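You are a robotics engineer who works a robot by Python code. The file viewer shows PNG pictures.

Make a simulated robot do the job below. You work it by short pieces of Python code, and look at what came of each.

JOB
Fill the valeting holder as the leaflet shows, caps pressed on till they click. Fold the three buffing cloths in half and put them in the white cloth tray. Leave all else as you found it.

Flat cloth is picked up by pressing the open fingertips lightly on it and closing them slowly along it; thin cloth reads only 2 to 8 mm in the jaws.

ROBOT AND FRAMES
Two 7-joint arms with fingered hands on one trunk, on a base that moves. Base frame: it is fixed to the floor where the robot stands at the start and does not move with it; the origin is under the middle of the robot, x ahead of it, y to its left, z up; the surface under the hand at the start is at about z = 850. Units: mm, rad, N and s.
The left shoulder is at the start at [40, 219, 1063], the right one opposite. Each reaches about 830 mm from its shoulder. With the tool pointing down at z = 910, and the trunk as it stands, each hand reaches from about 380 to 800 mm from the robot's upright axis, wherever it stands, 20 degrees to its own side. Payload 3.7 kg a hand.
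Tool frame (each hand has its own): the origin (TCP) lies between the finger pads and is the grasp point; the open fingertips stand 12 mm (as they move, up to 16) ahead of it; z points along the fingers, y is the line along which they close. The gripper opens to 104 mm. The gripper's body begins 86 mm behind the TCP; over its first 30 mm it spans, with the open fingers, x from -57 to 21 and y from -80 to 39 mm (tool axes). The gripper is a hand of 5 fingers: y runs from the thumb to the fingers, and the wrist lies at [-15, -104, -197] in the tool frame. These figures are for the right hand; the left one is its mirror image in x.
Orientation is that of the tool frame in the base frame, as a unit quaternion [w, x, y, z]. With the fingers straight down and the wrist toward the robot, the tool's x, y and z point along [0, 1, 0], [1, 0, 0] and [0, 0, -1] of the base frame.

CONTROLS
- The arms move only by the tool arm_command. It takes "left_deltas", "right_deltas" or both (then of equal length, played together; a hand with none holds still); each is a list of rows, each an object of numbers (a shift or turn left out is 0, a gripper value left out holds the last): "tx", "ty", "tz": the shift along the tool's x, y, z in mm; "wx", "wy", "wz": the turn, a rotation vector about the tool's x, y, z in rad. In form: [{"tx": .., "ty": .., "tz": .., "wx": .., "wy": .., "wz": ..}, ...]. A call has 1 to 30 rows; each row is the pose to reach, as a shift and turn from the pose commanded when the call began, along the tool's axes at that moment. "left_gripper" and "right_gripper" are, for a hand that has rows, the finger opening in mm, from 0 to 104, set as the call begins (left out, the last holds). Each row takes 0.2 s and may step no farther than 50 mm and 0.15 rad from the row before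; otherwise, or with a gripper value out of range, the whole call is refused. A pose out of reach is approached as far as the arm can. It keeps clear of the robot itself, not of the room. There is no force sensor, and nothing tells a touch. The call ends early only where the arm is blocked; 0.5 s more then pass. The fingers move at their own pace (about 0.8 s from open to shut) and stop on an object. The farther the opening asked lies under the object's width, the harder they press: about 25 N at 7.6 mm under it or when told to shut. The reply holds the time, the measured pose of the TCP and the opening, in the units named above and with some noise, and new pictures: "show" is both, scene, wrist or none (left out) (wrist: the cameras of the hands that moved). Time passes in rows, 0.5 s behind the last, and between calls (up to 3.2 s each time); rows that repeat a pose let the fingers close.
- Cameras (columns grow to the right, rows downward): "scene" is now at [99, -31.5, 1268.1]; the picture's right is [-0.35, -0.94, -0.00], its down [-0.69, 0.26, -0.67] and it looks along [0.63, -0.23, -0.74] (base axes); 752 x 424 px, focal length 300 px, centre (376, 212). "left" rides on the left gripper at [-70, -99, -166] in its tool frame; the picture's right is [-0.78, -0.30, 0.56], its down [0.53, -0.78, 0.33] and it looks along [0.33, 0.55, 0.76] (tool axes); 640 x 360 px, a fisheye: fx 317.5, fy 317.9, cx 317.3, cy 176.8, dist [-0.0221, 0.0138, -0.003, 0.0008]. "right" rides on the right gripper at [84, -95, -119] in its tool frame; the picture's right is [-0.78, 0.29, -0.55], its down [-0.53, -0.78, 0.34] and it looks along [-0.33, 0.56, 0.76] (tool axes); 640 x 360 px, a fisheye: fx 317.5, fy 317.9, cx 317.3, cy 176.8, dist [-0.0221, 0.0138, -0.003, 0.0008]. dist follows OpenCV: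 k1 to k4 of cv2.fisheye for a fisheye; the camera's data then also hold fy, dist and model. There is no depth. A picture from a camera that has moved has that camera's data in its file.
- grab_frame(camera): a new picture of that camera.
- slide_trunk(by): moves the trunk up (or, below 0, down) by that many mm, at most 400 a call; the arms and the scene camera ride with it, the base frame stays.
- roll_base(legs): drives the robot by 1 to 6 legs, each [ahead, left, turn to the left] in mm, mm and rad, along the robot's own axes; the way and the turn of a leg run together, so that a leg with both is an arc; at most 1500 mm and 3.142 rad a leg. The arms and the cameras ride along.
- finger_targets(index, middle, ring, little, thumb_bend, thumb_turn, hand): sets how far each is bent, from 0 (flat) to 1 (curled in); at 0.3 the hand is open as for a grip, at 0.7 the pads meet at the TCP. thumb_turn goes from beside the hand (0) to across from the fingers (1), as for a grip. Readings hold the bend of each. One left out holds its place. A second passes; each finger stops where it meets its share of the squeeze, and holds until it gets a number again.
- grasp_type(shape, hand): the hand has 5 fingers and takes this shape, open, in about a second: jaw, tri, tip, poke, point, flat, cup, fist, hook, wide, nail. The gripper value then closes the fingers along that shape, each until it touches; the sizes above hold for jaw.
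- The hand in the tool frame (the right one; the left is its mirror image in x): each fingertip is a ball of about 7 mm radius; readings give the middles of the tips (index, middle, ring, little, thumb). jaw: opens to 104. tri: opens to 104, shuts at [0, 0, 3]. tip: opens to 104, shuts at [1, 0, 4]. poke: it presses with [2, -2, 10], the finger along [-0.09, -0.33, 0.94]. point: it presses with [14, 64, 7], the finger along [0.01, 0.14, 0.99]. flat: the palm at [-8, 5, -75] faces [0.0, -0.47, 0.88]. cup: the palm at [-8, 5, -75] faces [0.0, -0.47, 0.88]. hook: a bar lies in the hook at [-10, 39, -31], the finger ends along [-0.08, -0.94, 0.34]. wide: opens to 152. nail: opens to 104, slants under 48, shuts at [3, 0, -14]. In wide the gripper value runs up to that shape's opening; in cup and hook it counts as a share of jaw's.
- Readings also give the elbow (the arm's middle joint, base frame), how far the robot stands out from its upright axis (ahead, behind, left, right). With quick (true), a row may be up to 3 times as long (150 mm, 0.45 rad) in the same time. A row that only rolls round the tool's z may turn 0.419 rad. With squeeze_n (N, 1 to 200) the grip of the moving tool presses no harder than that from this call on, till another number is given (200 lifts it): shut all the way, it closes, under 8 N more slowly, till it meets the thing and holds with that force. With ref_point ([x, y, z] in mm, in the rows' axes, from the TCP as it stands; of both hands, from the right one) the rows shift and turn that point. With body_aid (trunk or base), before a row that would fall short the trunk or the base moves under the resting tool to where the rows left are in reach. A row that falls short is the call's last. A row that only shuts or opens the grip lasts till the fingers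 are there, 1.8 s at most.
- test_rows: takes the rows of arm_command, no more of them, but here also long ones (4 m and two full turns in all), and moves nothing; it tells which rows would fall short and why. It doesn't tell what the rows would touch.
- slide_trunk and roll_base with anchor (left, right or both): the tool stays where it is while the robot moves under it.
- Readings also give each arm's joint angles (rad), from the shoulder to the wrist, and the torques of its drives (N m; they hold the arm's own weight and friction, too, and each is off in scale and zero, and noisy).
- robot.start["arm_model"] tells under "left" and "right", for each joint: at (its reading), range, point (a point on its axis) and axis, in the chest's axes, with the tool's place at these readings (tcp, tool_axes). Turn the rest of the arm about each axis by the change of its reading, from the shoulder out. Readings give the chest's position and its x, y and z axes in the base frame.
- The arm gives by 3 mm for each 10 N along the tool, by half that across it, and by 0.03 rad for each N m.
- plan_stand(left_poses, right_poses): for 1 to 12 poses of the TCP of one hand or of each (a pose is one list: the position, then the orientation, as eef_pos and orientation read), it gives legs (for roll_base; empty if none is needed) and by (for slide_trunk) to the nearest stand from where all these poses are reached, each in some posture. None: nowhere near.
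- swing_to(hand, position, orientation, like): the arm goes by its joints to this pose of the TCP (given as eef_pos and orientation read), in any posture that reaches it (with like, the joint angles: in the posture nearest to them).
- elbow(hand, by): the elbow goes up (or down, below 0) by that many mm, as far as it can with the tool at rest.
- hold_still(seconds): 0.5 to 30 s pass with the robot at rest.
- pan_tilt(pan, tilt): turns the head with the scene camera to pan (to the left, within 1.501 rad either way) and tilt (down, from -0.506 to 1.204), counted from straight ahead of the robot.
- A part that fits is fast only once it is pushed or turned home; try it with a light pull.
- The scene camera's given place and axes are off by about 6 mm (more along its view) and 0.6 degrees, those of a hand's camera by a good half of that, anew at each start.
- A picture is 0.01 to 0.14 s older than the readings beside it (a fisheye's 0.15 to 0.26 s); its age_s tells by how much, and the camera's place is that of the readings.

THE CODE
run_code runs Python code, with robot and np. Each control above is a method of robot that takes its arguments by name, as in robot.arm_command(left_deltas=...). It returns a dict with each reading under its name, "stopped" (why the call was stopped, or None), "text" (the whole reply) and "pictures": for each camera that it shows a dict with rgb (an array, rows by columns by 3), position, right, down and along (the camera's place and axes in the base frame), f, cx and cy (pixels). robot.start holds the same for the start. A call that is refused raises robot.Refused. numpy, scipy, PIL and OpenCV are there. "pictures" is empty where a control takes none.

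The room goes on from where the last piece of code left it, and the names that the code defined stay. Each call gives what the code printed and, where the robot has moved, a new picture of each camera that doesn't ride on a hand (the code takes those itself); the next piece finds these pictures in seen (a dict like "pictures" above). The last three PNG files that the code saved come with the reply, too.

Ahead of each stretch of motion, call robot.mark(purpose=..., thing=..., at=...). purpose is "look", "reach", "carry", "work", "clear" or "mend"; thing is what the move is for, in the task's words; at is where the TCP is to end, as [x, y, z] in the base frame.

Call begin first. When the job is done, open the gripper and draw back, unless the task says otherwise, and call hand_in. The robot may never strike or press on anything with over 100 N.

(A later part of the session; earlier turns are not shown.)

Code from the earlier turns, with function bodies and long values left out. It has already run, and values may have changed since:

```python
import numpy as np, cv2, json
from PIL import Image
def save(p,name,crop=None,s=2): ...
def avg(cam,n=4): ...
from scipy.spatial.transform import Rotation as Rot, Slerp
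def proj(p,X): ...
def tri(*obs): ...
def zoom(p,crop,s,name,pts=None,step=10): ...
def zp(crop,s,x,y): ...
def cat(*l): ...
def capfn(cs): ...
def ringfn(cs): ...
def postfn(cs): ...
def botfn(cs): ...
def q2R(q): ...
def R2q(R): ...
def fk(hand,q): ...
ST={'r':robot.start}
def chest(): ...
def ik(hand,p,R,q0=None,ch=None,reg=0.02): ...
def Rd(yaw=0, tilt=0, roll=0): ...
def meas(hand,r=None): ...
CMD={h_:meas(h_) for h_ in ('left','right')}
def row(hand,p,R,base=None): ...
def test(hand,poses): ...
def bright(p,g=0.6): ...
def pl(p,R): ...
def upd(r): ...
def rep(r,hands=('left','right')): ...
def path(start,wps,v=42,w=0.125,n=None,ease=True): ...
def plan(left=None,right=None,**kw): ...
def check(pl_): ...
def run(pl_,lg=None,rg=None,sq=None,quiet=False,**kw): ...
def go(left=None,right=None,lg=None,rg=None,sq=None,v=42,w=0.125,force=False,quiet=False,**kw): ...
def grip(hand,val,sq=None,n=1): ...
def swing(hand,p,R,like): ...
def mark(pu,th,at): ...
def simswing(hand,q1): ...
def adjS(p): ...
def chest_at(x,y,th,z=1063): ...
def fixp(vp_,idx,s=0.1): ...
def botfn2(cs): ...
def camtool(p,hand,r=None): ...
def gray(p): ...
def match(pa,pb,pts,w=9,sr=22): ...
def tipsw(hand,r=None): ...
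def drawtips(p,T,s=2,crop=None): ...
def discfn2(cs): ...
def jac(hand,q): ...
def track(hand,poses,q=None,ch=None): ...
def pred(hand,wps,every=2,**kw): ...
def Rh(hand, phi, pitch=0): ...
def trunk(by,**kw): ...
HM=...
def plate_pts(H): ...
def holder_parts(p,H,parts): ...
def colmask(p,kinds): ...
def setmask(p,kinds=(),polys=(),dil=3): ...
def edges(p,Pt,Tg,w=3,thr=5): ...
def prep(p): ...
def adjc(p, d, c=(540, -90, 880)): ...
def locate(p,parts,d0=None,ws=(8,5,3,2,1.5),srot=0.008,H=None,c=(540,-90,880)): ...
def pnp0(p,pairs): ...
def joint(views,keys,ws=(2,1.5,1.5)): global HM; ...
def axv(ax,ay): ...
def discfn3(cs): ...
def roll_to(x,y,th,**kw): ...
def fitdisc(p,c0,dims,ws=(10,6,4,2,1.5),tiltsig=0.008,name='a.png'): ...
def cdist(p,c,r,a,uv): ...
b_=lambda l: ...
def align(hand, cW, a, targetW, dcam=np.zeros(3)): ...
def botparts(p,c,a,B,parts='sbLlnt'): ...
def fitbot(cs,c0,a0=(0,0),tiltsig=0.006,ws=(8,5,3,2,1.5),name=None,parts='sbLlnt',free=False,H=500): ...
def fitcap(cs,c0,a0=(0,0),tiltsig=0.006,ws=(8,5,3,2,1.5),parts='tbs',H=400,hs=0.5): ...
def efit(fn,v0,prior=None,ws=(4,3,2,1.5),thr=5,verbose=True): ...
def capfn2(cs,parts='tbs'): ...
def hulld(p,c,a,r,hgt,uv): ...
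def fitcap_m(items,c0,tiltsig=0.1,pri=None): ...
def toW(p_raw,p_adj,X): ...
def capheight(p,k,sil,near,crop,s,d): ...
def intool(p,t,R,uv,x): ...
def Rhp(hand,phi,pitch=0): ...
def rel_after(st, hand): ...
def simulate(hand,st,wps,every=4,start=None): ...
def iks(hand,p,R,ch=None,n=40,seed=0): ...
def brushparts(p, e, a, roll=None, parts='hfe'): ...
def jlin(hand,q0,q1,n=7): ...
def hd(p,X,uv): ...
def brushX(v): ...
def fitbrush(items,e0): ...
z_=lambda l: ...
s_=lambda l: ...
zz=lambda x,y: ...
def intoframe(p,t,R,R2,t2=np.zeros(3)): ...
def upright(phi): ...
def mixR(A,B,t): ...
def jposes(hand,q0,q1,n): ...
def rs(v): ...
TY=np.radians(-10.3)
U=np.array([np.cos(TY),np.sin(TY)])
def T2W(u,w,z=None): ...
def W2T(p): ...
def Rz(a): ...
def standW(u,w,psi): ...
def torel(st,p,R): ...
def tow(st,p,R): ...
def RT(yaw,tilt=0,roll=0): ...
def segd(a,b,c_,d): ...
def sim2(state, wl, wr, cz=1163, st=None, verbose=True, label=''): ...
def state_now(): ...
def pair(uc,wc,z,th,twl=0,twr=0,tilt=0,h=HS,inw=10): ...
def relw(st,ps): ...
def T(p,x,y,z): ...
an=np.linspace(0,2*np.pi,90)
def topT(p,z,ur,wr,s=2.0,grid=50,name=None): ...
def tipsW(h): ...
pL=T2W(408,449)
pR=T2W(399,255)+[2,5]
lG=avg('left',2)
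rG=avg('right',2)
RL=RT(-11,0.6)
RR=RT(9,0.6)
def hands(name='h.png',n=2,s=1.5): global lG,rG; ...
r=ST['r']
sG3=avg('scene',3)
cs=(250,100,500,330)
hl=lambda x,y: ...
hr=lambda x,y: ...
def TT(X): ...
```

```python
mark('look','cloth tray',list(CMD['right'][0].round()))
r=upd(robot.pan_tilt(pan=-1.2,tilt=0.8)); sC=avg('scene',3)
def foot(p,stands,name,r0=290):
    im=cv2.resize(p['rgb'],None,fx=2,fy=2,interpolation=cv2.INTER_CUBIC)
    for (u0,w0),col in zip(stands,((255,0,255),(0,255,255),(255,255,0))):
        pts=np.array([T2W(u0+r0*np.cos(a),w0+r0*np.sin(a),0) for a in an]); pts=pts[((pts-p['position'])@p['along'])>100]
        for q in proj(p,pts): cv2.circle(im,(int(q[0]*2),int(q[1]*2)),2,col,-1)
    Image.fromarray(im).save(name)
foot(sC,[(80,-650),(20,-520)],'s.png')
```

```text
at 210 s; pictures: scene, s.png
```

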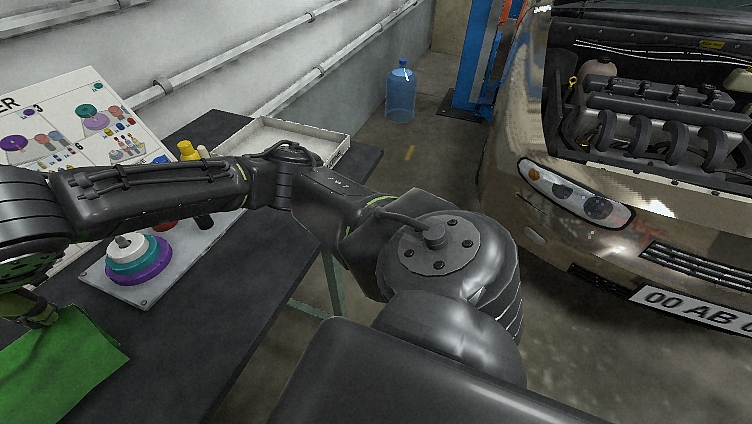

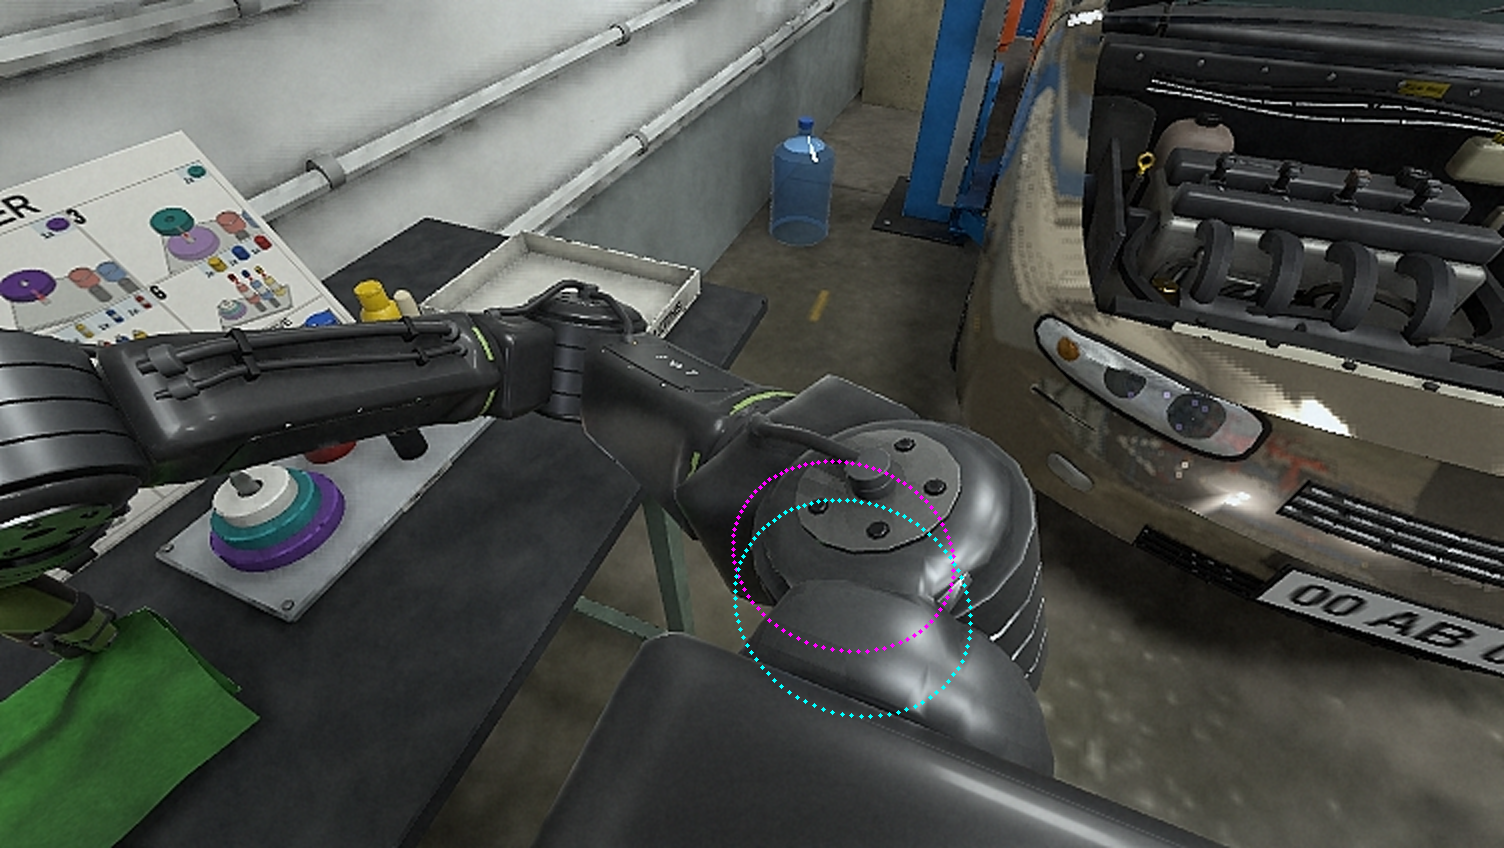

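```python
for nm,x,y in (('plate top L',1290,570),('plate bot L',1258,598),('plate bot R',1503,672),('plate top R',1503,622),('bumper low',1140,552),('bumper low2',1045,500),('corner',962,400),('side',952,350),('headlight',1120,385),('bonnet lip',1250,345),('bonnet lip2',1500,395),('wing',1090,300)):
    print(nm,[T(sC,x,y,z)[:2].tolist() for z in (0,200,300,400,500,600,700,800)])
zoom(sC,(450,130,752,400),4,'a.png'); zoom(sC,(0,270,150,424),6,'b.png')
```

```text
plate top L [[-1014.0, -1003.0], [-869.0, -819.0], [-796.0, -727.0], [-723.0, -635.0], [-651.0, -543.0], [-578.0, -451.0], [-505.0, -359.0], [-433.0, -267.0]]
plate bot L [[-923.0, -882.0], [-791.0, -716.0], [-725.0, -633.0], [-659.0, -549.0], [-593.0, -466.0], [-527.0, -383.0], [-461.0, -300.0], [-395.0, -216.0]]
plate bot R [[-1410.0, -878.0], [-1207.0, -712.0], [-1106.0, -629.0], [-1004.0, -546.0], [-902.0, -463.0], [-801.0, -380.0], [-699.0, -297.0], [-598.0, -215.0]]
plate top R [[-1464.0, -1028.0], [-1253.0, -840.0], [-1147.0, -747.0], [-1042.0, -653.0], [-936.0, -559.0], [-831.0, -465.0], [-725.0, -371.0], [-620.0, -277.0]]
bumper low [[-657.0, -919.0], [-563.0, -747.0], [-517.0, -661.0], [-470.0, -575.0], [-423.0, -489.0], [-377.0, -403.0], [-330.0, -318.0], [-284.0, -232.0]]
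bumper low2 [[-414.0, -1006.0], [-356.0, -822.0], [-327.0, -729.0], [-298.0, -637.0], [-270.0, -545.0], [-241.0, -453.0], [-212.0, -360.0], [-183.0, -268.0]]
corner [[-137.0, -1339.0], [-120.0, -1106.0], [-111.0, -989.0], [-102.0, -873.0], [-94.0, -756.0], [-85.0, -640.0], [-76.0, -523.0], [-67.0, -407.0]]
side [[-67.0, -1593.0], [-59.0, -1323.0], [-56.0, -1188.0], [-52.0, -1052.0], [-49.0, -917.0], [-45.0, -782.0], [-42.0, -647.0], [-38.0, -512.0]]
headlight [[-627.0, -1613.0], [-538.0, -1340.0], [-494.0, -1203.0], [-449.0, -1067.0], [-405.0, -930.0], [-360.0, -794.0], [-316.0, -657.0], [-271.0, -521.0]]
bonnet lip [[-1076.0, -2025.0], [-922.0, -1692.0], [-844.0, -1525.0], [-767.0, -1359.0], [-690.0, -1192.0], [-613.0, -1026.0], [-536.0, -859.0], [-458.0, -692.0]]
bonnet lip2 [[-1811.0, -2029.0], [-1550.0, -1695.0], [-1419.0, -1529.0], [-1288.0, -1362.0], [-1157.0, -1195.0], [-1026.0, -1028.0], [-895.0, -861.0], [-765.0, -694.0]]
wing [[-531.0, -2116.0], [-456.0, -1770.0], [-418.0, -1597.0], [-381.0, -1423.0], [-343.0, -1250.0], [-306.0, -1077.0], [-269.0, -904.0], [-231.0, -730.0]]
at 210 s; pictures: a.png, b.png
```

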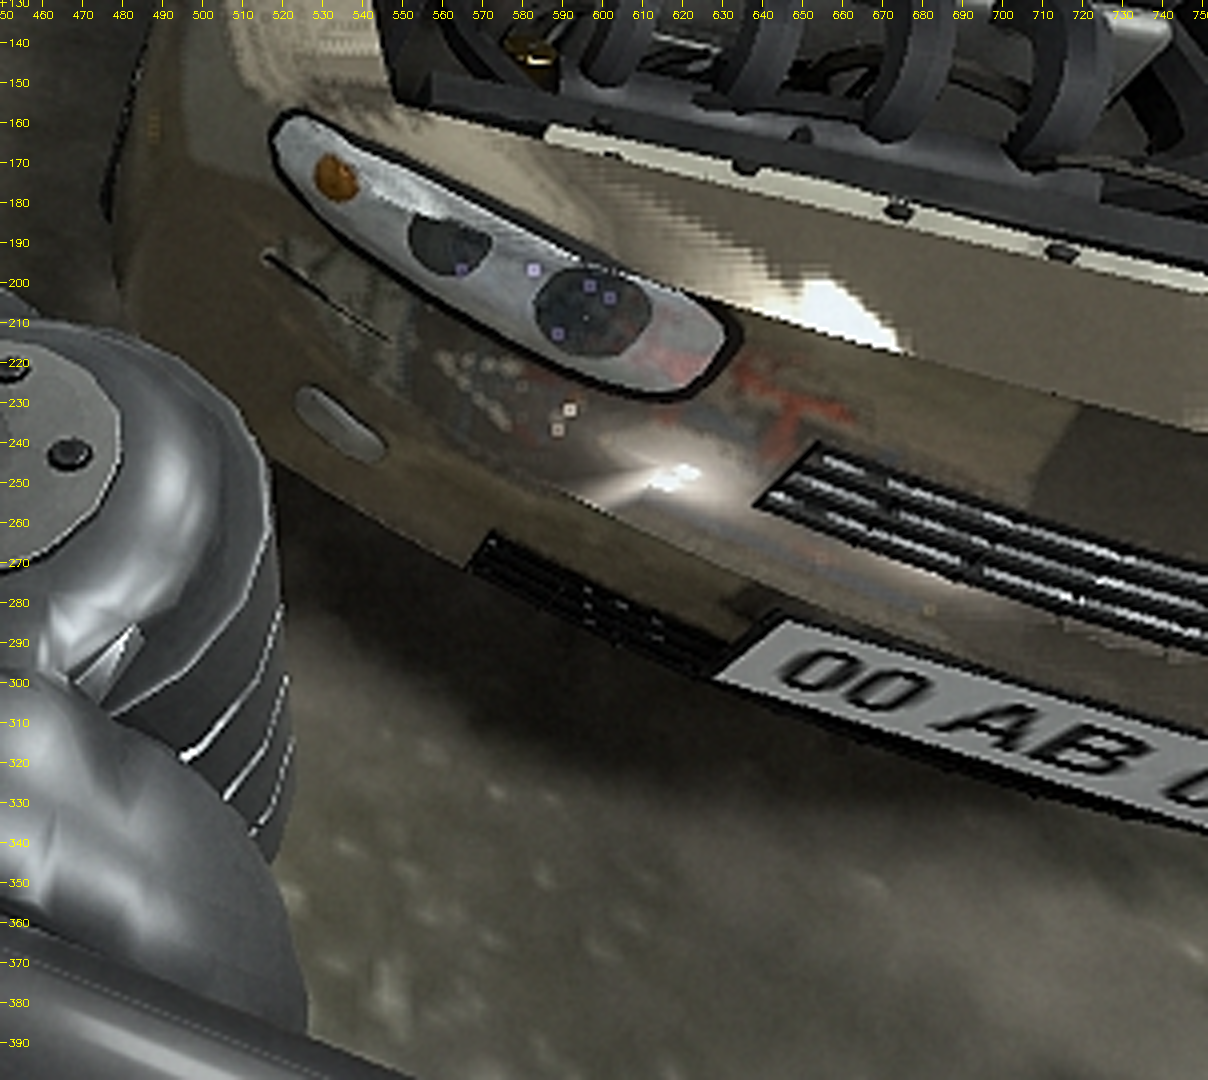

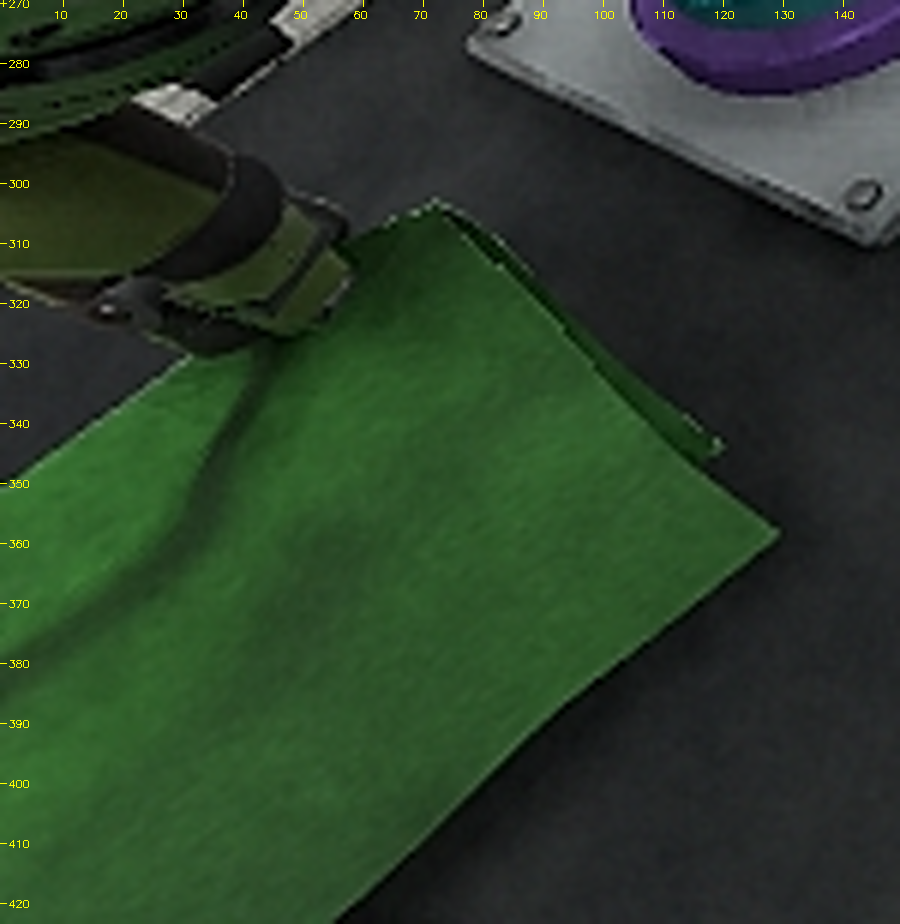

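```python
stN=ST['r']['robot x, y, heading']
cl,cr=meas('left')[0],meas('right')[0]; HSg=np.linalg.norm((CMD['left'][0]-CMD['right'][0])[:2])/2; print('half sep',HSg)
CAR=np.array([(-900,-630),(-720,-630),(-520,-670),(-330,-740),(-180,-850),(-90,-1000),(-50,-1200)],float)
def cardist(p): return min(segd(np.r_[p,0],np.r_[p,0],np.r_[CAR[i],0],np.r_[CAR[i+1],0]) for i in range(len(CAR)-1))
def arcpts(a,b,n=9):
    (u0,w0,p0_),(u1,w1,p1_)=a,b; d=np.radians(p1_-p0_); ch=np.array([u1-u0,w1-w0]); o=[]
    for t in np.linspace(0,1,n):
        k=t if abs(d)<1e-6 else np.sin(d*t/2)/np.sin(d/2); r_=(t-1)*d/2
        o.append((np.array([u0,w0])+k*Rz(r_)[:2,:2]@ch,p0_+(p1_-p0_)*t))
    return o
Sn=state_now(); print({h:Sn[h][1][0].round() for h in Sn})
carry={'left':(np.array([470,HSg,1078.]),Rd(-10,22)),'right':(np.array([470,-HSg,1078.]),Rd(10,22))}
Sc,*_=sim2(Sn,[carry['left']],[carry['right']],label='carry')
for u0,w0,psi in ((20,-470,25),(30,-500,30),(30,-470,35)):
    st=standW(u0,w0,psi); cu=u0+470*np.cos(np.radians(psi)); cw=w0+470*np.sin(np.radians(psi))
    print('=== stand',u0,w0,psi,'cloth arrives at',round(cu),round(cw))
    for p,h in arcpts((-70,345,0.5),(u0,w0,psi),7):
        M=Rz(np.radians(h))[:2,:2]; print('    base',p.round(),'leg %.0f'%np.hypot(*(p-[276,-169])),'car %.0f rear %.0f'%(cardist(p),cardist(p+M@[-340,0])),'cloth ends',(p+M@[470,135]).round(),(p+M@[470,-125]).round())
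    ps=[pair((cu+501)/2,(cw-250)/2,1075,(psi+90)/2,3,3,25,HSg),pair(501,-250,1030,90,8,8,28,HSg),pair(501,-300,975,90,8,8,32,HSg),pair(501,-385,912,90,8,8,38,HSg)]
    S4,res,dm,out=sim2(Sc,*relw(st,ps),label='lay')
    for h in ('left','right'): print('     ',h,'elbow',TT(tow(st,out[h][1][-1][1],np.eye(3))[0]),'wrist',TT(tow(st,out[h][1][-1][2],np.eye(3))[0]))
```

```text
half sep 94.44467275272002
{'left': array([ 481.,  107., 1035.]), 'right': array([ 471.,  -82., 1034.])}
carry N=3
   left err 0.0 margin 0.20(j4) elbow z 1136..1141 end [ 286.  420. 1141.] q [ 1.45  0.74 -1.21  2.31  0.69 -1.57  1.25]
   right err 0.0 margin 0.20(j4) elbow z 1075..1080 end [ 288. -395. 1080.] q [ 1.2   0.65 -0.92  2.31  0.6  -1.7   1.06]
   arm-arm 189
=== stand 20 -470 25 cloth arrives at 446 -271
    base [-70. 345.] leg 620 car 1108 rear 1014 cloth ends [399. 484.] [401. 224.]
    base [-79. 208.] leg 518 car 976 rear 854 cloth ends [378. 380.] [399. 121.]
    base [-79.  70.] leg 428 car 847 rear 696 cloth ends [365. 274.] [405.  17.]
    base [-69. -67.] leg 359 car 722 rear 541 cloth ends [360. 168.] [417. -86.]
    base [ -49. -204.] leg 327 car 606 rear 396 cloth ends [362.  62.] [ 437. -187.]
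    base [ -19. -338.] leg 340 car 508 rear 261 cloth ends [372. -44.] [ 465. -287.]
    base [  20. -470.] leg 395 car 425 rear 133 cloth ends [ 389. -149.] [ 499. -385.]
lay N=14
   left err 111.5 margin 0.03(j2) elbow z 1142..1302 end [ 329.   91. 1182.] q [ 1.68 -0.37 -2.21  1.35  1.34 -1.98  2.75]
   right err 0.0 margin 0.24(j4) elbow z 983..1078 end [ 205. -419.  984.] q [ 0.67  0.72 -0.58  1.35  2.07 -0.98 -1.25]
   arm-arm 187
      left elbow [ 279.2 -248.4 1182.1] wrist [ 392.5 -461.2 1014.7]
      right elbow [ 383.  -763.5  983.8] wrist [ 617.5 -588.1 1003.1]
=== stand 30 -500 30 cloth arrives at 437 -265
    base [-70. 345.] leg 620 car 1108 rear 1014 cloth ends [399. 484.] [401. 224.]
    base [-84. 202.] leg 517 car 969 rear 843 cloth ends [371. 381.] [396. 122.]
    base [-85.  59.] leg 427 car 834 rear 675 cloth ends [353. 276.] [399.  20.]
    base [-75. -84.] leg 361 car 704 rear 510 cloth ends [343. 170.] [412. -81.]
    base [ -52. -225.] leg 333 car 585 rear 359 cloth ends [343.  63.] [ 433. -181.]
    base [ -17. -364.] leg 352 car 488 rear 219 cloth ends [352. -43.] [ 462. -278.]
    base [  30. -500.] leg 412 car 406 rear 95 cloth ends [ 370. -148.] [ 500. -373.]
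lay N=13
   left err 103.4 margin 0.03(j2) elbow z 1142..1287 end [ 328.   91. 1184.] q [ 1.68 -0.37 -2.2   1.43  1.28 -1.98  2.74]
   right err 0.0 margin 0.24(j4) elbow z 985..1078 end [ 180. -439.  986.] q [ 0.59  0.81 -0.55  1.47  2.07 -0.86 -1.2 ]
   arm-arm 187
      left elbow [ 268.8 -256.9 1184.1] wrist [ 381.2 -468.4 1014.5]
      right elbow [ 405.5 -790.3  985.9] wrist [ 617.5 -588.1 1003.1]
=== stand 30 -470 35 cloth arrives at 415 -200
    base [-70. 345.] leg 620 car 1108 rear 1014 cloth ends [399. 484.] [401. 224.]
    base [-88. 207.] leg 523 car 973 rear 842 cloth ends [365. 393.] [393. 134.]
    base [-92.  68.] leg 438 car 841 rear 674 cloth ends [340. 298.] [394.  44.]
    base [-82. -70.] leg 371 car 714 rear 509 cloth ends [325. 202.] [404. -46.]
    base [ -58. -207.] leg 336 car 598 rear 359 cloth ends [319. 104.] [ 423. -134.]
    base [ -21. -341.] leg 343 car 505 rear 223 cloth ends [324.   7.] [ 451. -220.]
    base [  30. -470.] leg 389 car 431 rear 109 cloth ends [338. -90.] [ 487. -303.]
lay N=12
   left err 159.6 margin 0.03(j2) elbow z 1142..1281 end [ 329.   91. 1167.] q [ 1.62 -0.37 -2.16  1.35  1.21 -1.98  2.71]
   right err 0.0 margin 0.23(j4) elbow z 1007..1080 end [ 124. -480. 1008.] q [ 0.39  1.   -0.43  1.56  2.24 -0.82 -1.29]
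   arm-arm 188
      left elbow [ 247.4 -207.1 1166.6] wrist [ 389.4 -410.9 1010.3]
      right elbow [ 406.9 -792.5 1007.8] wrist [ 617.5 -588.1 1003.1]
at 210 s; pictures: none, as the robot has not moved
```

```python
OBS=[(np.r_[HM['tubeL'],870],np.r_[HM['tubeL'],1031],10),(np.r_[HM['tubeR'],870],np.r_[HM['tubeR'],1031],10)]+[(np.r_[HM[k],870],np.r_[HM[k],985],22) for k in ('ringR','ringB','ringY')]
lt0=np.r_[635,-266,860.]; lt1=lt0+np.r_[U*182,280]; OBS.append((lt0,lt1,5))
def clear(st,out):
    best={}
    for h in out:
        m=1e9; sg=1 if h=='right' else -1
        for (p,R),o in zip(*out[h]):
            f=lambda x:tow(st,x,np.eye(3))[0]
            parts=[(f(o[1]),f(o[2]),50,'forearm'),(f(o[2]),f(p+R@[-15*sg,0,-80]),45,'hand'),(f(p+R@[-15*sg,15,-80]),f(p),22,'fingers'),(f(p+R@[84*sg,-95,-125]),f(p+R@[70*sg,-95,-160]),28,'cam')]
            for a,b,r0,nm in parts:
                for i,(A,B,r1) in enumerate(OBS):
                    d=segd(a,b,A,B)-r0-r1
                    if d<m: m=d; best[h]=(round(d),nm,i)
    return best
def trial(u0,w0,psi,sgn,wa,wb,twn,twf,cz=1163,S=None,tilt=(12,0),verbose=True):
    st=standW(u0,w0,psi); cu=u0+470*np.cos(np.radians(psi)); cw=w0+470*np.sin(np.radians(psi))
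    tl,tr=(twn,twf) if sgn>0 else (-twf,-twn); th=90*sgn
    ps=[pair((cu+501)/2,(cw+wa)/2,1072,(psi+th)/2,tl/2,tr/2,(22+tilt[0])/2,HSg),pair(501,wa,1025,th,tl,tr,tilt[0],HSg),pair(501,wa+0.4*(wb-wa),965,th,tl,tr,(tilt[0]+tilt[1])/2,HSg),pair(501,wb,885,th,tl,tr,tilt[1],HSg)]
    S4,res,dm,out=sim2(S or Sc,*relw(st,ps),cz=cz,verbose=False)
    print((u0,w0,psi),'sgn',sgn,(wa,wb),'tw',twn,twf,'cz',cz,'arr',round(cu),round(cw),{h:np.round(res[h],2).tolist() for h in res},'aa %.0f'%dm,clear(st,out),'elz',[round(min(o[1][2] for o in out[h][1])) for h in out])
    return out
for stand in ((-50,-160,-35),(-50,-230,-30),(-45,-280,-25),(-20,-330,-30)):
    for twn in (10,25): trial(*stand,-1,-250,-392,twn,20)
for stand in ((20,-480,25),(30,-520,20)):
    for twn in (15,30):
        trial(*stand,1,-250,-392,twn,20); trial(*stand,1,-405,-265,twn,20)
```

```text
(-50, -160, -35) sgn -1 (-250, -392) tw 10 20 cz 1163 arr 335 -430 {'left': [0.0, 0.23], 'right': [75.58, 0.03]} aa 182 {'left': (13, 'forearm', 1), 'right': (63, 'cam', 1)} elz [1095, 1083]
(-50, -160, -35) sgn -1 (-250, -392) tw 25 20 cz 1163 arr 335 -430 {'left': [0.0, 0.23], 'right': [24.49, 0.03]} aa 182 {'left': (13, 'forearm', 1), 'right': (83, 'cam', 1)} elz [1095, 1082]
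(-50, -230, -30) sgn -1 (-250, -392) tw 10 20 cz 1163 arr 357 -465 {'left': [0.0, 0.23], 'right': [131.76, 0.03]} aa 185 {'left': (17, 'forearm', 1), 'right': (64, 'cam', 1)} elz [1093, 1083]
(-50, -230, -30) sgn -1 (-250, -392) tw 25 20 cz 1163 arr 357 -465 {'left': [0.0, 0.23], 'right': [84.72, 0.03]} aa 184 {'left': (17, 'forearm', 1), 'right': (84, 'cam', 1)} elz [1093, 1083]
(-45, -280, -25) sgn -1 (-250, -392) tw 10 20 cz 1163 arr 381 -479 {'left': [0.0, 0.23], 'right': [152.98, 0.03]} aa 178 {'left': (22, 'forearm', 1), 'right': (63, 'cam', 1)} elz [1092, 1083]
(-45, -280, -25) sgn -1 (-250, -392) tw 25 20 cz 1163 arr 381 -479 {'left': [0.0, 0.23], 'right': [113.08, 0.03]} aa 185 {'left': (23, 'forearm', 1), 'right': (85, 'cam', 1)} elz [1092, 1083]
(-20, -330, -30) sgn -1 (-250, -392) tw 10 20 cz 1163 arr 387 -565 {'left': [0.0, 0.2], 'right': [227.37, 0.03]} aa 186 {'left': (15, 'forearm', 1), 'right': (64, 'cam', 1)} elz [1097, 1082]
(-20, -330, -30) sgn -1 (-250, -392) tw 25 20 cz 1163 arr 387 -565 {'left': [0.0, 0.2], 'right': [197.32, 0.03]} aa 186 {'left': (15, 'forearm', 1), 'right': (84, 'cam', 1)} elz [1097, 1082]
(20, -480, 25) sgn 1 (-250, -392) tw 15 20 cz 1163 arr 446 -281 {'left': [17.95, 0.03], 'right': [0.0, 0.27]} aa 187 {'left': (119, 'fingers', 1), 'right': (94, 'fingers', 4)} elz [1144, 1044]
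(20, -480, 25) sgn 1 (-405, -265) tw 15 20 cz 1163 arr 446 -281 {'left': [19.5, 0.03], 'right': [0.0, 0.24]} aa 184 {'left': (128, 'fingers', 1), 'right': (83, 'hand', 4)} elz [1145, 1052]
(20, -480, 25) sgn 1 (-250, -392) tw 30 20 cz 1163 arr 446 -281 {'left': [13.71, 0.03], 'right': [0.0, 0.27]} aa 185 {'left': (120, 'fingers', 1), 'right': (94, 'fingers', 4)} elz [1113, 1044]
(20, -480, 25) sgn 1 (-405, -265) tw 30 20 cz 1163 arr 446 -281 {'left': [16.56, 0.03], 'right': [0.0, 0.24]} aa 175 {'left': (132, 'fingers', 1), 'right': (83, 'hand', 4)} elz [1145, 1052]
(30, -520, 20) sgn 1 (-250, -392) tw 15 20 cz 1163 arr 472 -359 {'left': [18.38, 0.03], 'right': [0.0, 0.27]} aa 182 {'left': (151, 'fingers', 1), 'right': (93, 'fingers', 4)} elz [1143, 1043]
(30, -520, 20) sgn 1 (-405, -265) tw 15 20 cz 1163 arr 472 -359 {'left': [20.71, 0.03], 'right': [0.0, 0.24]} aa 185 {'left': (142, 'hand', 1), 'right': (83, 'hand', 4)} elz [1144, 1066]
(30, -520, 20) sgn 1 (-250, -392) tw 30 20 cz 1163 arr 472 -359 {'left': [14.82, 0.03], 'right': [0.0, 0.27]} aa 184 {'left': (151, 'fingers', 1), 'right': (96, 'fingers', 4)} elz [1113, 1043]
(30, -520, 20) sgn 1 (-405, -265) tw 30 20 cz 1163 arr 472 -359 {'left': [18.49, 0.03], 'right': [0.0, 0.25]} aa 181 {'left': (139, 'hand', 1), 'right': (83, 'hand', 4)} elz [1144, 1066]
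at 210 s; pictures: none, as the robot has not moved
```

```python
def detail(st,out,h):
    for (p,R),o in zip(*out[h]): print('    ',TT(tow(st,p,R)[0]).round(),o[0].round(2),'el',TT(tow(st,o[1],R)[0]).round(),'wr',TT(tow(st,o[2],R)[0]).round(),'e %.0f'%o[3])
for cz in (1163,1230):
    carry={'left':(np.array([480,HSg,1065.]),Rd(-10,22)),'right':(np.array([480,-HSg,1065.]),Rd(10,22))}
    Sz={h:(ik(h,Sn[h][1][0]+[0,0,cz-1163],Sn[h][1][1],Sn[h][0],ch=chest_at(0,0,0,cz))[0],(Sn[h][1][0]+[0,0,cz-1163],Sn[h][1][1])) for h in Sn}
    Sc,*_=sim2(Sz,[carry['left']],[carry['right']],cz=cz,verbose=False)
    for stand in ((20,-480,25),(25,-490,35)):
        for twn in (15,30):
            for tl in ((20,0),(30,10)):
                print(tl,end=' '); out=trial(*stand,1,-250,-392,twn,15,cz=cz,S=Sc,tilt=tl)
detail(standW(*stand),out,'left')
```

```text
(20, 0) (20, -480, 25) sgn 1 (-250, -392) tw 15 15 cz 1163 arr 446 -281 {'left': [24.11, 0.03], 'right': [0.0, 0.28]} aa 187 {'left': (110, 'fingers', 1), 'right': (97, 'fingers', 4)} elz [1136, 1052]
(30, 10) (20, -480, 25) sgn 1 (-250, -392) tw 15 15 cz 1163 arr 446 -281 {'left': [34.28, 0.03], 'right': [0.0, 0.27]} aa 187 {'left': (110, 'fingers', 1), 'right': (96, 'fingers', 4)} elz [1135, 1044]
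(20, 0) (20, -480, 25) sgn 1 (-250, -392) tw 30 15 cz 1163 arr 446 -281 {'left': [21.52, 0.03], 'right': [0.0, 0.28]} aa 183 {'left': (111, 'fingers', 1), 'right': (97, 'fingers', 4)} elz [1126, 1052]
(30, 10) (20, -480, 25) sgn 1 (-250, -392) tw 30 15 cz 1163 arr 446 -281 {'left': [34.83, 0.03], 'right': [0.0, 0.27]} aa 183 {'left': (111, 'fingers', 1), 'right': (96, 'fingers', 4)} elz [1135, 1044]
(20, 0) (25, -490, 35) sgn 1 (-250, -392) tw 15 15 cz 1163 arr 410 -220 {'left': [22.82, 0.03], 'right': [0.0, 0.27]} aa 187 {'left': (120, 'fingers', 1), 'right': (94, 'fingers', 4)} elz [1137, 1061]
(30, 10) (25, -490, 35) sgn 1 (-250, -392) tw 15 15 cz 1163 arr 410 -220 {'left': [32.92, 0.03], 'right': [0.0, 0.26]} aa 187 {'left': (120, 'fingers', 1), 'right': (94, 'fingers', 4)} elz [1135, 1061]
(20, 0) (25, -490, 35) sgn 1 (-250, -392) tw 30 15 cz 1163 arr 410 -220 {'left': [18.38, 0.03], 'right': [0.0, 0.27]} aa 171 {'left': (121, 'fingers', 1), 'right': (94, 'fingers', 4)} elz [1092, 1061]
(30, 10) (25, -490, 35) sgn 1 (-250, -392) tw 30 15 cz 1163 arr 410 -220 {'left': [33.81, 0.03], 'right': [0.0, 0.26]} aa 172 {'left': (121, 'fingers', 1), 'right': (94, 'fingers', 4)} elz [1116, 1061]
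(20, 0) (20, -480, 25) sgn 1 (-250, -392) tw 15 15 cz 1230 arr 446 -281 {'left': [41.5, 0.03], 'right': [0.0, 0.27]} aa 187 {'left': (110, 'fingers', 1), 'right': (97, 'fingers', 4)} elz [1156, 1112]
(30, 10) (20, -480, 25) sgn 1 (-250, -392) tw 15 15 cz 1230 arr 446 -281 {'left': [66.73, 0.03], 'right': [0.0, 0.26]} aa 187 {'left': (110, 'fingers', 1), 'right': (96, 'fingers', 4)} elz [1151, 1110]
(20, 0) (20, -480, 25) sgn 1 (-250, -392) tw 30 15 cz 1230 arr 446 -281 {'left': [36.56, 0.03], 'right': [0.0, 0.27]} aa 183 {'left': (111, 'fingers', 1), 'right': (97, 'fingers', 4)} elz [1122, 1112]
(30, 10) (20, -480, 25) sgn 1 (-250, -392) tw 30 15 cz 1230 arr 446 -281 {'left': [61.88, 0.03], 'right': [0.0, 0.26]} aa 183 {'left': (111, 'fingers', 1), 'right': (96, 'fingers', 4)} elz [1138, 1110]
(20, 0) (25, -490, 35) sgn 1 (-250, -392) tw 15 15 cz 1230 arr 410 -220 {'left': [39.59, 0.03], 'right': [0.0, 0.26]} aa 187 {'left': (120, 'fingers', 1), 'right': (94, 'fingers', 4)} elz [1141, 1114]
(30, 10) (25, -490, 35) sgn 1 (-250, -392) tw 15 15 cz 1230 arr 410 -220 {'left': [64.9, 0.03], 'right': [0.0, 0.25]} aa 187 {'left': (120, 'fingers', 1), 'right': (94, 'fingers', 4)} elz [1150, 1112]
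(20, 0) (25, -490, 35) sgn 1 (-250, -392) tw 30 15 cz 1230 arr 410 -220 {'left': [21.99, 0.03], 'right': [0.0, 0.26]} aa 171 {'left': (121, 'fingers', 1), 'right': (94, 'fingers', 4)} elz [1082, 1114]
(30, 10) (25, -490, 35) sgn 1 (-250, -392) tw 30 15 cz 1230 arr 410 -220 {'left': [36.12, 0.03], 'right': [0.0, 0.25]} aa 172 {'left': (121, 'fingers', 1), 'right': (94, 'fingers', 4)} elz [1075, 1112]
     [ 364. -152. 1069.] [ 1.28  0.69 -1.34  2.32  0.39 -1.58  1.36] el [  27.    8. 1159.] wr [ 204. -221. 1210.] e 0
     [ 366. -176. 1072.] [ 1.28  0.54 -1.38  2.32  0.31 -1.79  1.46] el [  68.  -10. 1153.] wr [ 210. -262. 1207.] e 0
     [ 375. -198. 1071.] [ 1.28  0.39 -1.42  2.26  0.24 -1.95  1.53] el [ 108.  -36. 1146.] wr [ 225. -300. 1201.] e 0
     [ 390. -222. 1054.] [ 1.27  0.24 -1.5   2.16  0.16 -1.98  1.62] el [ 143.  -69. 1138.] wr [ 246. -340. 1179.] e 19
     [ 404. -246. 1030.] [ 1.24  0.1  -1.58  2.02  0.1  -1.98  1.72] el [ 169. -104. 1127.] wr [ 267. -380. 1150.] e 36
     [ 410. -267. 1007.] [ 1.22  0.03 -1.61  1.94  0.14 -1.98  1.77] el [ 180. -123. 1120.] wr [ 280. -398. 1137.] e 34
     [ 408. -290.  982.] [ 1.19 -0.01 -1.63  1.89  0.2  -1.98  1.83] el [ 185. -138. 1112.] wr [ 284. -414. 1124.] e 30
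     [ 407. -314.  958.] [ 1.17 -0.07 -1.66  1.83  0.26 -1.98  1.89] el [ 191. -154. 1105.] wr [ 289. -430. 1111.] e 23
     [ 407. -338.  934.] [ 1.14 -0.12 -1.69  1.75  0.29 -1.98  1.94] el [ 195. -172. 1098.] wr [ 295. -448. 1095.] e 15
     [ 407. -362.  912.] [ 1.1  -0.18 -1.71  1.68  0.32 -1.98  1.96] el [ 198. -191. 1088.] wr [ 300. -466. 1079.] e 6
     [ 407. -382.  894.] [ 1.06 -0.22 -1.73  1.61  0.32 -1.97  1.98] el [ 198. -207. 1080.] wr [ 305. -480. 1067.] e 0
     [ 407. -392.  885.] [ 1.04 -0.24 -1.73  1.57  0.33 -1.95  1.98] el [ 198. -215. 1075.] wr [ 307. -487. 1061.] e 0
at 210 s; pictures: none, as the robot has not moved
```

```python
def RL_(yaw,lean,ldir):
    a=TY+np.radians(ldir); ax=np.array([np.sin(a),-np.cos(a),0]); return Rot.from_rotvec(ax*np.radians(lean)).as_matrix()@RT(yaw)
print((RL_(0,20,0)-RT(0,20)).round(3).max())
def pair2(uc,wc,z,th,L,R,h=None):
    h=h or HSg; d=np.array([np.sin(np.radians(th)),-np.cos(np.radians(th))])
    return {'left':(T2W(uc-h*d[0],wc-h*d[1],z),RL_(*L)),'right':(T2W(uc+h*d[0],wc+h*d[1],z),RL_(*R))}
carry={'left':(np.array([480,HSg,1062.]),Rd(-10,20)),'right':(np.array([480,-HSg,1062.]),Rd(10,20))}
Sc,*_=sim2(Sn,[carry['left']],[carry['right']],verbose=False)
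def trial2(u0,w0,psi,yl,l1,l2,ld,wa=-250,wb=-392):
    st=standW(u0,w0,psi); cu=u0+480*np.cos(np.radians(psi)); cw=w0+480*np.sin(np.radians(psi))
    ps=[pair2((cu+501)/2,(cw+wa)/2,1058,(psi+90)/2,((psi-10+yl)/2,l1,(psi+ld)/2-5),((psi+10+85)/2,15,psi)),pair2(501,wa,1020,90,(yl,l1,ld),(85,8,psi)),pair2(501,wa+0.4*(wb-wa),960,90,(yl,(l1+l2)/2,ld),(85,4,psi)),pair2(501,wb,885,90,(yl,l2,ld),(85,0,psi))]
    S4,res,dm,out=sim2(Sc,*relw(st,ps),verbose=False)
    print((u0,w0,psi),(yl,l1,l2,ld),'arr',round(cu),round(cw),{h:np.round(res[h],2).tolist() for h in res},'aa %.0f'%dm,clear(st,out),'elz',[round(min(o[1][2] for o in out[h][1])) for h in out]); return out
for stand in ((20,-480,25),(25,-490,32)):
    for yl,l1,l2,ld in ((65,25,15,-25),(65,30,20,-25),(55,25,15,-25),(65,25,15,-45),(75,30,20,-35)):
        out=trial2(*stand,yl,l1,l2,ld)
out=trial2(20,-485,28,65,28,17,-30); detail(standW(20,-485,28),out,'left'); detail(standW(20,-485,28),out,'right')
```

```text
0.0
(20, -480, 25) (65, 25, 15, -25) arr 455 -277 {'left': [11.94, 0.03], 'right': [0.0, 0.31]} aa 187 {'left': (106, 'fingers', 1), 'right': (92, 'fingers', 4)} elz [1083, 1044]
(20, -480, 25) (65, 30, 20, -25) arr 455 -277 {'left': [12.34, 0.03], 'right': [0.0, 0.31]} aa 187 {'left': (106, 'fingers', 1), 'right': (92, 'fingers', 4)} elz [1065, 1044]
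(20, -480, 25) (55, 25, 15, -25) arr 455 -277 {'left': [8.62, 0.03], 'right': [0.0, 0.31]} aa 187 {'left': (107, 'fingers', 1), 'right': (93, 'fingers', 4)} elz [1051, 1045]
(20, -480, 25) (65, 25, 15, -45) arr 455 -277 {'left': [5.22, 0.03], 'right': [0.0, 0.3]} aa 187 {'left': (106, 'fingers', 1), 'right': (91, 'fingers', 4)} elz [1059, 1044]
(20, -480, 25) (75, 30, 20, -35) arr 455 -277 {'left': [10.17, 0.03], 'right': [0.0, 0.3]} aa 188 {'left': (105, 'fingers', 1), 'right': (94, 'fingers', 4)} elz [1070, 1044]
(25, -490, 32) (65, 25, 15, -25) arr 432 -236 {'left': [8.38, 0.03], 'right': [0.0, 0.3]} aa 187 {'left': (109, 'fingers', 1), 'right': (92, 'fingers', 4)} elz [1060, 1050]
(25, -490, 32) (65, 30, 20, -25) arr 432 -236 {'left': [8.81, 0.03], 'right': [0.0, 0.3]} aa 187 {'left': (108, 'fingers', 1), 'right': (91, 'fingers', 4)} elz [1034, 1050]
(25, -490, 32) (55, 25, 15, -25) arr 432 -236 {'left': [2.04, 0.03], 'right': [0.0, 0.31]} aa 187 {'left': (109, 'fingers', 1), 'right': (93, 'fingers', 4)} elz [1023, 1050]
(25, -490, 32) (65, 25, 15, -45) arr 432 -236 {'left': [3.19, 0.03], 'right': [0.0, 0.3]} aa 187 {'left': (108, 'fingers', 1), 'right': (91, 'fingers', 4)} elz [1039, 1050]
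(25, -490, 32) (75, 30, 20, -35) arr 432 -236 {'left': [6.53, 0.03], 'right': [0.0, 0.3]} aa 189 {'left': (108, 'fingers', 1), 'right': (93, 'fingers', 4)} elz [1051, 1049]
(20, -485, 28) (65, 28, 17, -30) arr 444 -260 {'left': [8.8, 0.03], 'right': [0.0, 0.3]} aa 187 {'left': (106, 'fingers', 1), 'right': (91, 'fingers', 4)} elz [1055, 1046]
     [ 397. -180. 1062.] [ 1.41  0.72 -1.22  2.28  0.67 -1.57  1.31] el [  78.   18. 1130.] wr [ 233. -218. 1209.] e 0
     [ 393. -187. 1061.] [ 1.39  0.7  -1.2   2.31  0.63 -1.63  1.45] el [  84.   15. 1123.] wr [ 227. -228. 1205.] e 0
     [ 392. -195. 1060.] [ 1.36  0.67 -1.2   2.34  0.58 -1.7   1.58] el [  92.   10. 1116.] wr [ 223. -239. 1201.] e 0
     [ 391. -203. 1059.] [ 1.33  0.63 -1.19  2.35  0.54 -1.77  1.71] el [ 102.    3. 1107.] wr [ 221. -250. 1196.] e 0
     [ 392. -211. 1056.] [ 1.32  0.57 -1.17  2.33  0.55 -1.85  1.81] el [ 116.   -6. 1101.] wr [ 226. -261. 1198.] e 0
     [ 396. -220. 1050.] [ 1.3   0.51 -1.15  2.29  0.58 -1.91  1.9 ] el [ 130.  -18. 1094.] wr [ 238. -269. 1200.] e 0
     [ 400. -230. 1040.] [ 1.27  0.45 -1.13  2.24  0.61 -1.96  1.99] el [ 142.  -30. 1084.] wr [ 250. -278. 1199.] e 0
     [ 404. -243. 1027.] [ 1.25  0.4  -1.13  2.19  0.63 -1.98  2.1 ] el [ 153.  -42. 1076.] wr [ 263. -287. 1195.] e 4
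     [ 408. -262. 1008.] [ 1.25  0.34 -1.19  2.15  0.64 -1.98  2.19] el [ 166.  -56. 1074.] wr [ 274. -306. 1182.] e 7
     [ 407. -293.  974.] [ 1.25  0.26 -1.32  2.1   0.62 -1.98  2.28] el [ 184.  -77. 1070.] wr [ 281. -341. 1153.] e 9
     [ 407. -323.  944.] [ 1.25  0.17 -1.43  2.04  0.62 -1.98  2.35] el [ 201. -101. 1067.] wr [ 287. -376. 1126.] e 8
     [ 407. -354.  917.] [ 1.24  0.07 -1.51  1.96  0.61 -1.98  2.42] el [ 216. -129. 1062.] wr [ 292. -410. 1101.] e 6
     [ 407. -379.  895.] [ 1.23 -0.02 -1.57  1.88  0.62 -1.98  2.46] el [ 226. -154. 1057.] wr [ 297. -437. 1082.] e 4
     [ 407. -392.  885.] [ 1.22 -0.06 -1.6   1.84  0.62 -1.98  2.48] el [ 231. -167. 1055.] wr [ 299. -452. 1072.] e 2
     [ 500. -337. 1062.] [ 1.18  0.65 -0.93  2.21  0.65 -1.59  0.95] el [ 459. -702. 1077.] wr [ 384. -453. 1214.] e 0
     [ 517. -326. 1061.] [ 1.21  0.66 -0.94  2.1   0.73 -1.49  0.8 ] el [ 461. -702. 1083.] wr [ 413. -446. 1219.] e 0
     [ 534. -316. 1060.] [ 1.23  0.65 -0.95  1.99  0.81 -1.4   0.63] el [ 463. -698. 1089.] wr [ 441. -437. 1223.] e 0
     [ 550. -306. 1058.] [ 1.27  0.63 -0.96  1.88  0.9  -1.34  0.46] el [ 465. -690. 1096.] wr [ 468. -428. 1227.] e 0
     [ 565. -293. 1055.] [ 1.29  0.59 -0.97  1.74  1.01 -1.28  0.28] el [ 467. -678. 1100.] wr [ 498. -416. 1229.] e 0
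     [ 580. -274. 1047.] [ 1.32  0.53 -0.98  1.57  1.11 -1.24  0.09] el [ 468. -657. 1104.] wr [ 529. -398. 1226.] e 0
     [ 591. -257. 1035.] [ 1.33  0.46 -0.99  1.41  1.21 -1.22 -0.11] el [ 468. -635. 1107.] wr [ 557. -379. 1219.] e 0
     [ 595. -250. 1020.] [ 1.34  0.41 -1.    1.28  1.29 -1.23 -0.29] el [ 467. -620. 1107.] wr [ 577. -368. 1209.] e 0
     [ 595. -268.  996.] [ 1.29  0.46 -1.    1.31  1.31 -1.22 -0.31] el [ 466. -635. 1094.] wr [ 583. -383. 1188.] e 0
     [ 595. -301.  966.] [ 1.22  0.54 -0.99  1.38  1.34 -1.21 -0.34] el [ 462. -666. 1078.] wr [ 588. -413. 1159.] e 0
     [ 595. -329.  939.] [ 1.15  0.61 -0.98  1.42  1.36 -1.19 -0.37] el [ 457. -690. 1065.] wr [ 592. -439. 1134.] e 0
     [ 595. -357.  914.] [ 1.09  0.68 -0.97  1.45  1.39 -1.17 -0.41] el [ 450. -713. 1055.] wr [ 596. -465. 1110.] e 0
     [ 595. -380.  894.] [ 1.04  0.73 -0.96  1.46  1.42 -1.15 -0.46] el [ 443. -731. 1049.] wr [ 600. -486. 1091.] e 0
     [ 595. -392.  885.] [ 1.01  0.75 -0.96  1.47  1.44 -1.14 -0.48] el [ 440. -740. 1046.] wr [ 601. -497. 1082.] e 0
at 210 s; pictures: none, as the robot has not moved
```

```python
def test_rel(st,ps,pre):
    stN=ST['r']['robot x, y, heading']; wl,wr=relw(st,ps)
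    wl=[tow(stN,*w_) for w_ in [pre['left']]+wl]; wr=[tow(stN,*w_) for w_ in [pre['right']]+wr]
    pl_=plan(wl,wr); t=check(pl_); return len(pl_['left']),t
def layps(u0,w0,psi,yl,l1,l2,ld,wa=-250,wb=-392,yr=85):
    cu=u0+480*np.cos(np.radians(psi)); cw=w0+480*np.sin(np.radians(psi))
    return [pair2((cu+501)/2,(cw+wa)/2,1058,(psi+90)/2,((psi-10+yl)/2,l1,(psi+ld)/2-5),((psi+10+yr)/2,15,psi)),pair2(501,wa,1020,90,(yl,l1,ld),(yr,8,psi)),pair2(501,wa+0.4*(wb-wa),960,90,(yl,(l1+l2)/2,ld),(yr,4,psi)),pair2(501,wb,885,90,(yl,l2,ld),(yr,0,psi))]
for stand in ((20,-485,28),):
    for prm in ((65,28,17,-30),(70,20,8,-30),(70,12,0,-30),(60,20,10,-40),(80,20,10,-30)):
        n,t=test_rel(standW(*stand),layps(*stand,*prm),carry); print(stand,prm,n,t.split('fingertips')[0][:420])
```

```text
(20, -485, 28) (65, 28, 17, -30) 16 every row is in reach
left 
(20, -485, 28) (70, 20, 8, -30) 16 every row is in reach
left 
(20, -485, 28) (70, 12, 0, -30) 16 every row is in reach
left 
(20, -485, 28) (60, 20, 10, -40) 15 every row is in reach
left 
(20, -485, 28) (80, 20, 10, -30) 17 every row is in reach
left
at 210 s; pictures: scene
```

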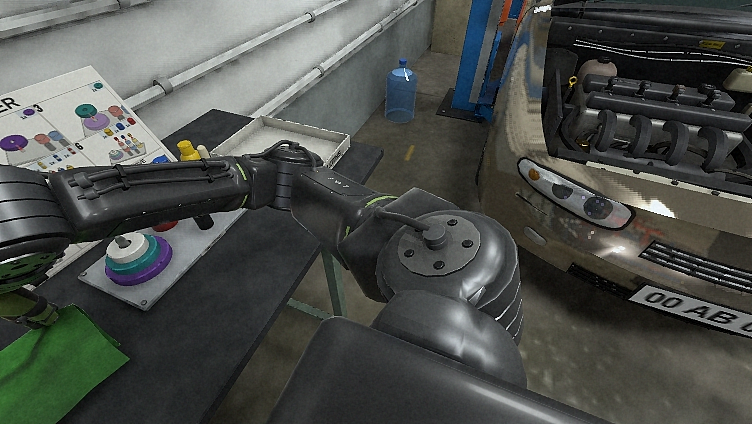

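```python
for stand in ((10,-450,24),(0,-420,22),(0,-440,26)):
    for prm in ((72,18,6,-30),(80,18,6,-30)):
        n,t=test_rel(standW(*stand),layps(*stand,*prm,wa=-240,wb=-405),carry); print(stand,prm,n,t.split('fingertips')[0][:300].replace('\n',' '))
    A=arcpts((-71.4,337.4,0.56),stand,15); print('   leg',min(np.hypot(*(p-[276,-169])) for p,h in A).round(),'car',round(cardist(A[-1][0])),round(cardist(A[-1][0]+Rz(np.radians(stand[2]))[:2,:2]@[-340,0])))
    Mx=[(p+Rz(np.radians(h))[:2,:2]@[485,-125]).round().tolist() for p,h in A]; print('   right end',Mx[5:])
print(W2T(np.array(ST['r']['robot x, y, heading'][:2])),np.degrees(ST['r']['robot x, y, heading'][2]-TY))
```

```text
(10, -450, 24) (72, 18, 6, -30) 17 every row is in reach left 
(10, -450, 24) (80, 18, 6, -30) 18 every row is in reach left 
   leg 328.0 car 435 153
   right end [[419.0, 5.0], [424.0, -37.0], [429.0, -79.0], [436.0, -121.0], [445.0, -163.0], [454.0, -204.0], [465.0, -246.0], [477.0, -286.0], [490.0, -327.0], [504.0, -367.0]]
(0, -420, 22) (72, 18, 6, -30) 17 every row is in reach left 
(0, -420, 22) (80, 18, 6, -30) 18 every row is in reach left 
   leg 328.0 car 453 186
   right end [[419.0, 10.0], [424.0, -31.0], [429.0, -72.0], [435.0, -113.0], [443.0, -154.0], [451.0, -195.0], [461.0, -235.0], [472.0, -275.0], [484.0, -315.0], [497.0, -354.0]]
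(0, -440, 26) (72, 18, 6, -30) 17 every row is in reach left 
(0, -440, 26) (80, 18, 6, -30) 18 every row is in reach left 
   leg 336.0 car 437 150
   right end [[413.0, 15.0], [417.0, -25.0], [422.0, -66.0], [428.0, -106.0], [435.0, -145.0], [444.0, -185.0], [454.0, -224.0], [465.0, -263.0], [477.0, -302.0], [491.0, -340.0]]
[-71.45 337.26] 0.5597174827760046
at 210 s; pictures: scene
```

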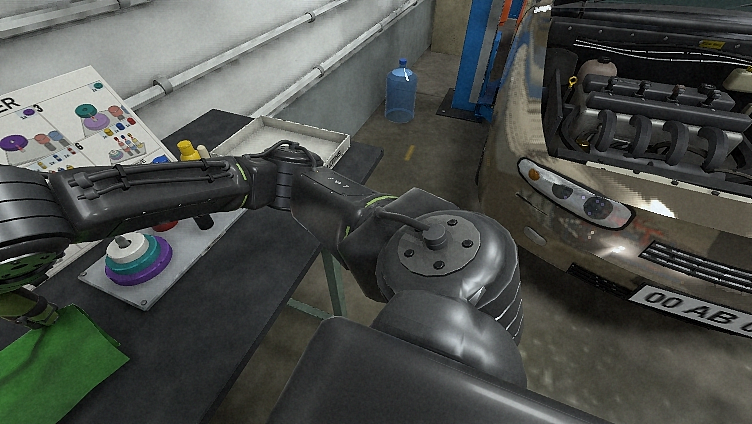

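```python
mark('carry','green cloth',list(T2W(595,-395,885).round()))
stN=ST['r']['robot x, y, heading']
go(left=[tow(stN,*carry['left'])],right=[tow(stN,*carry['right'])],v=15,w=0.06)
upd(robot.pan_tilt(pan=0.0,tilt=0.9))
stT=standW(0,-435,24); r=roll_to(*stT); print(r['stopped'],W2T(np.array(r['robot x, y, heading'][:2])),np.degrees(r['robot x, y, heading'][2]-TY))
sT=avg('scene',4); save(sT,'s.png'); hands(n=2)
```

```text
t=210.9 stop=None
 left [479.5, 355.6, 1062.7] err [0.4, -0.9, 0.7] rot [-0.1, 0.1, 0.0] grip 3.5 q [1.42, 0.74, -1.21, 2.27, 0.7, -1.54, 1.23]
 right [447.2, 169.3, 1062.0] err [0.1, -1.0, 0.0] rot [-0.1, -0.1, -0.1] grip 0.0 q [1.18, 0.63, -0.94, 2.27, 0.6, -1.68, 1.04] chest z 1162.5
[-95.09184290188747, -775.1818017472311, 0.4091101075232232] [-78.6, -427.3, 0.236]
t=217.4 stop=None
 left [365.8, -221.5, 1062.2] err [0.0, 0.0, 0.0] rot [0.0, 0.0, 0.0] grip 3.1 q [1.42, 0.74, -1.21, 2.27, 0.7, -1.54, 1.23]
 right [411.1, -405.7, 1061.8] err [0.0, 0.0, 0.0] rot [0.0, 0.0, 0.0] grip 0.0 q [1.18, 0.63, -0.94, 2.27, 0.6, -1.68, 1.04] chest z 1162.6
None [  -0.93 -434.47] 23.82180396508743
at 219 s; pictures: scene, s.png, h.png
```

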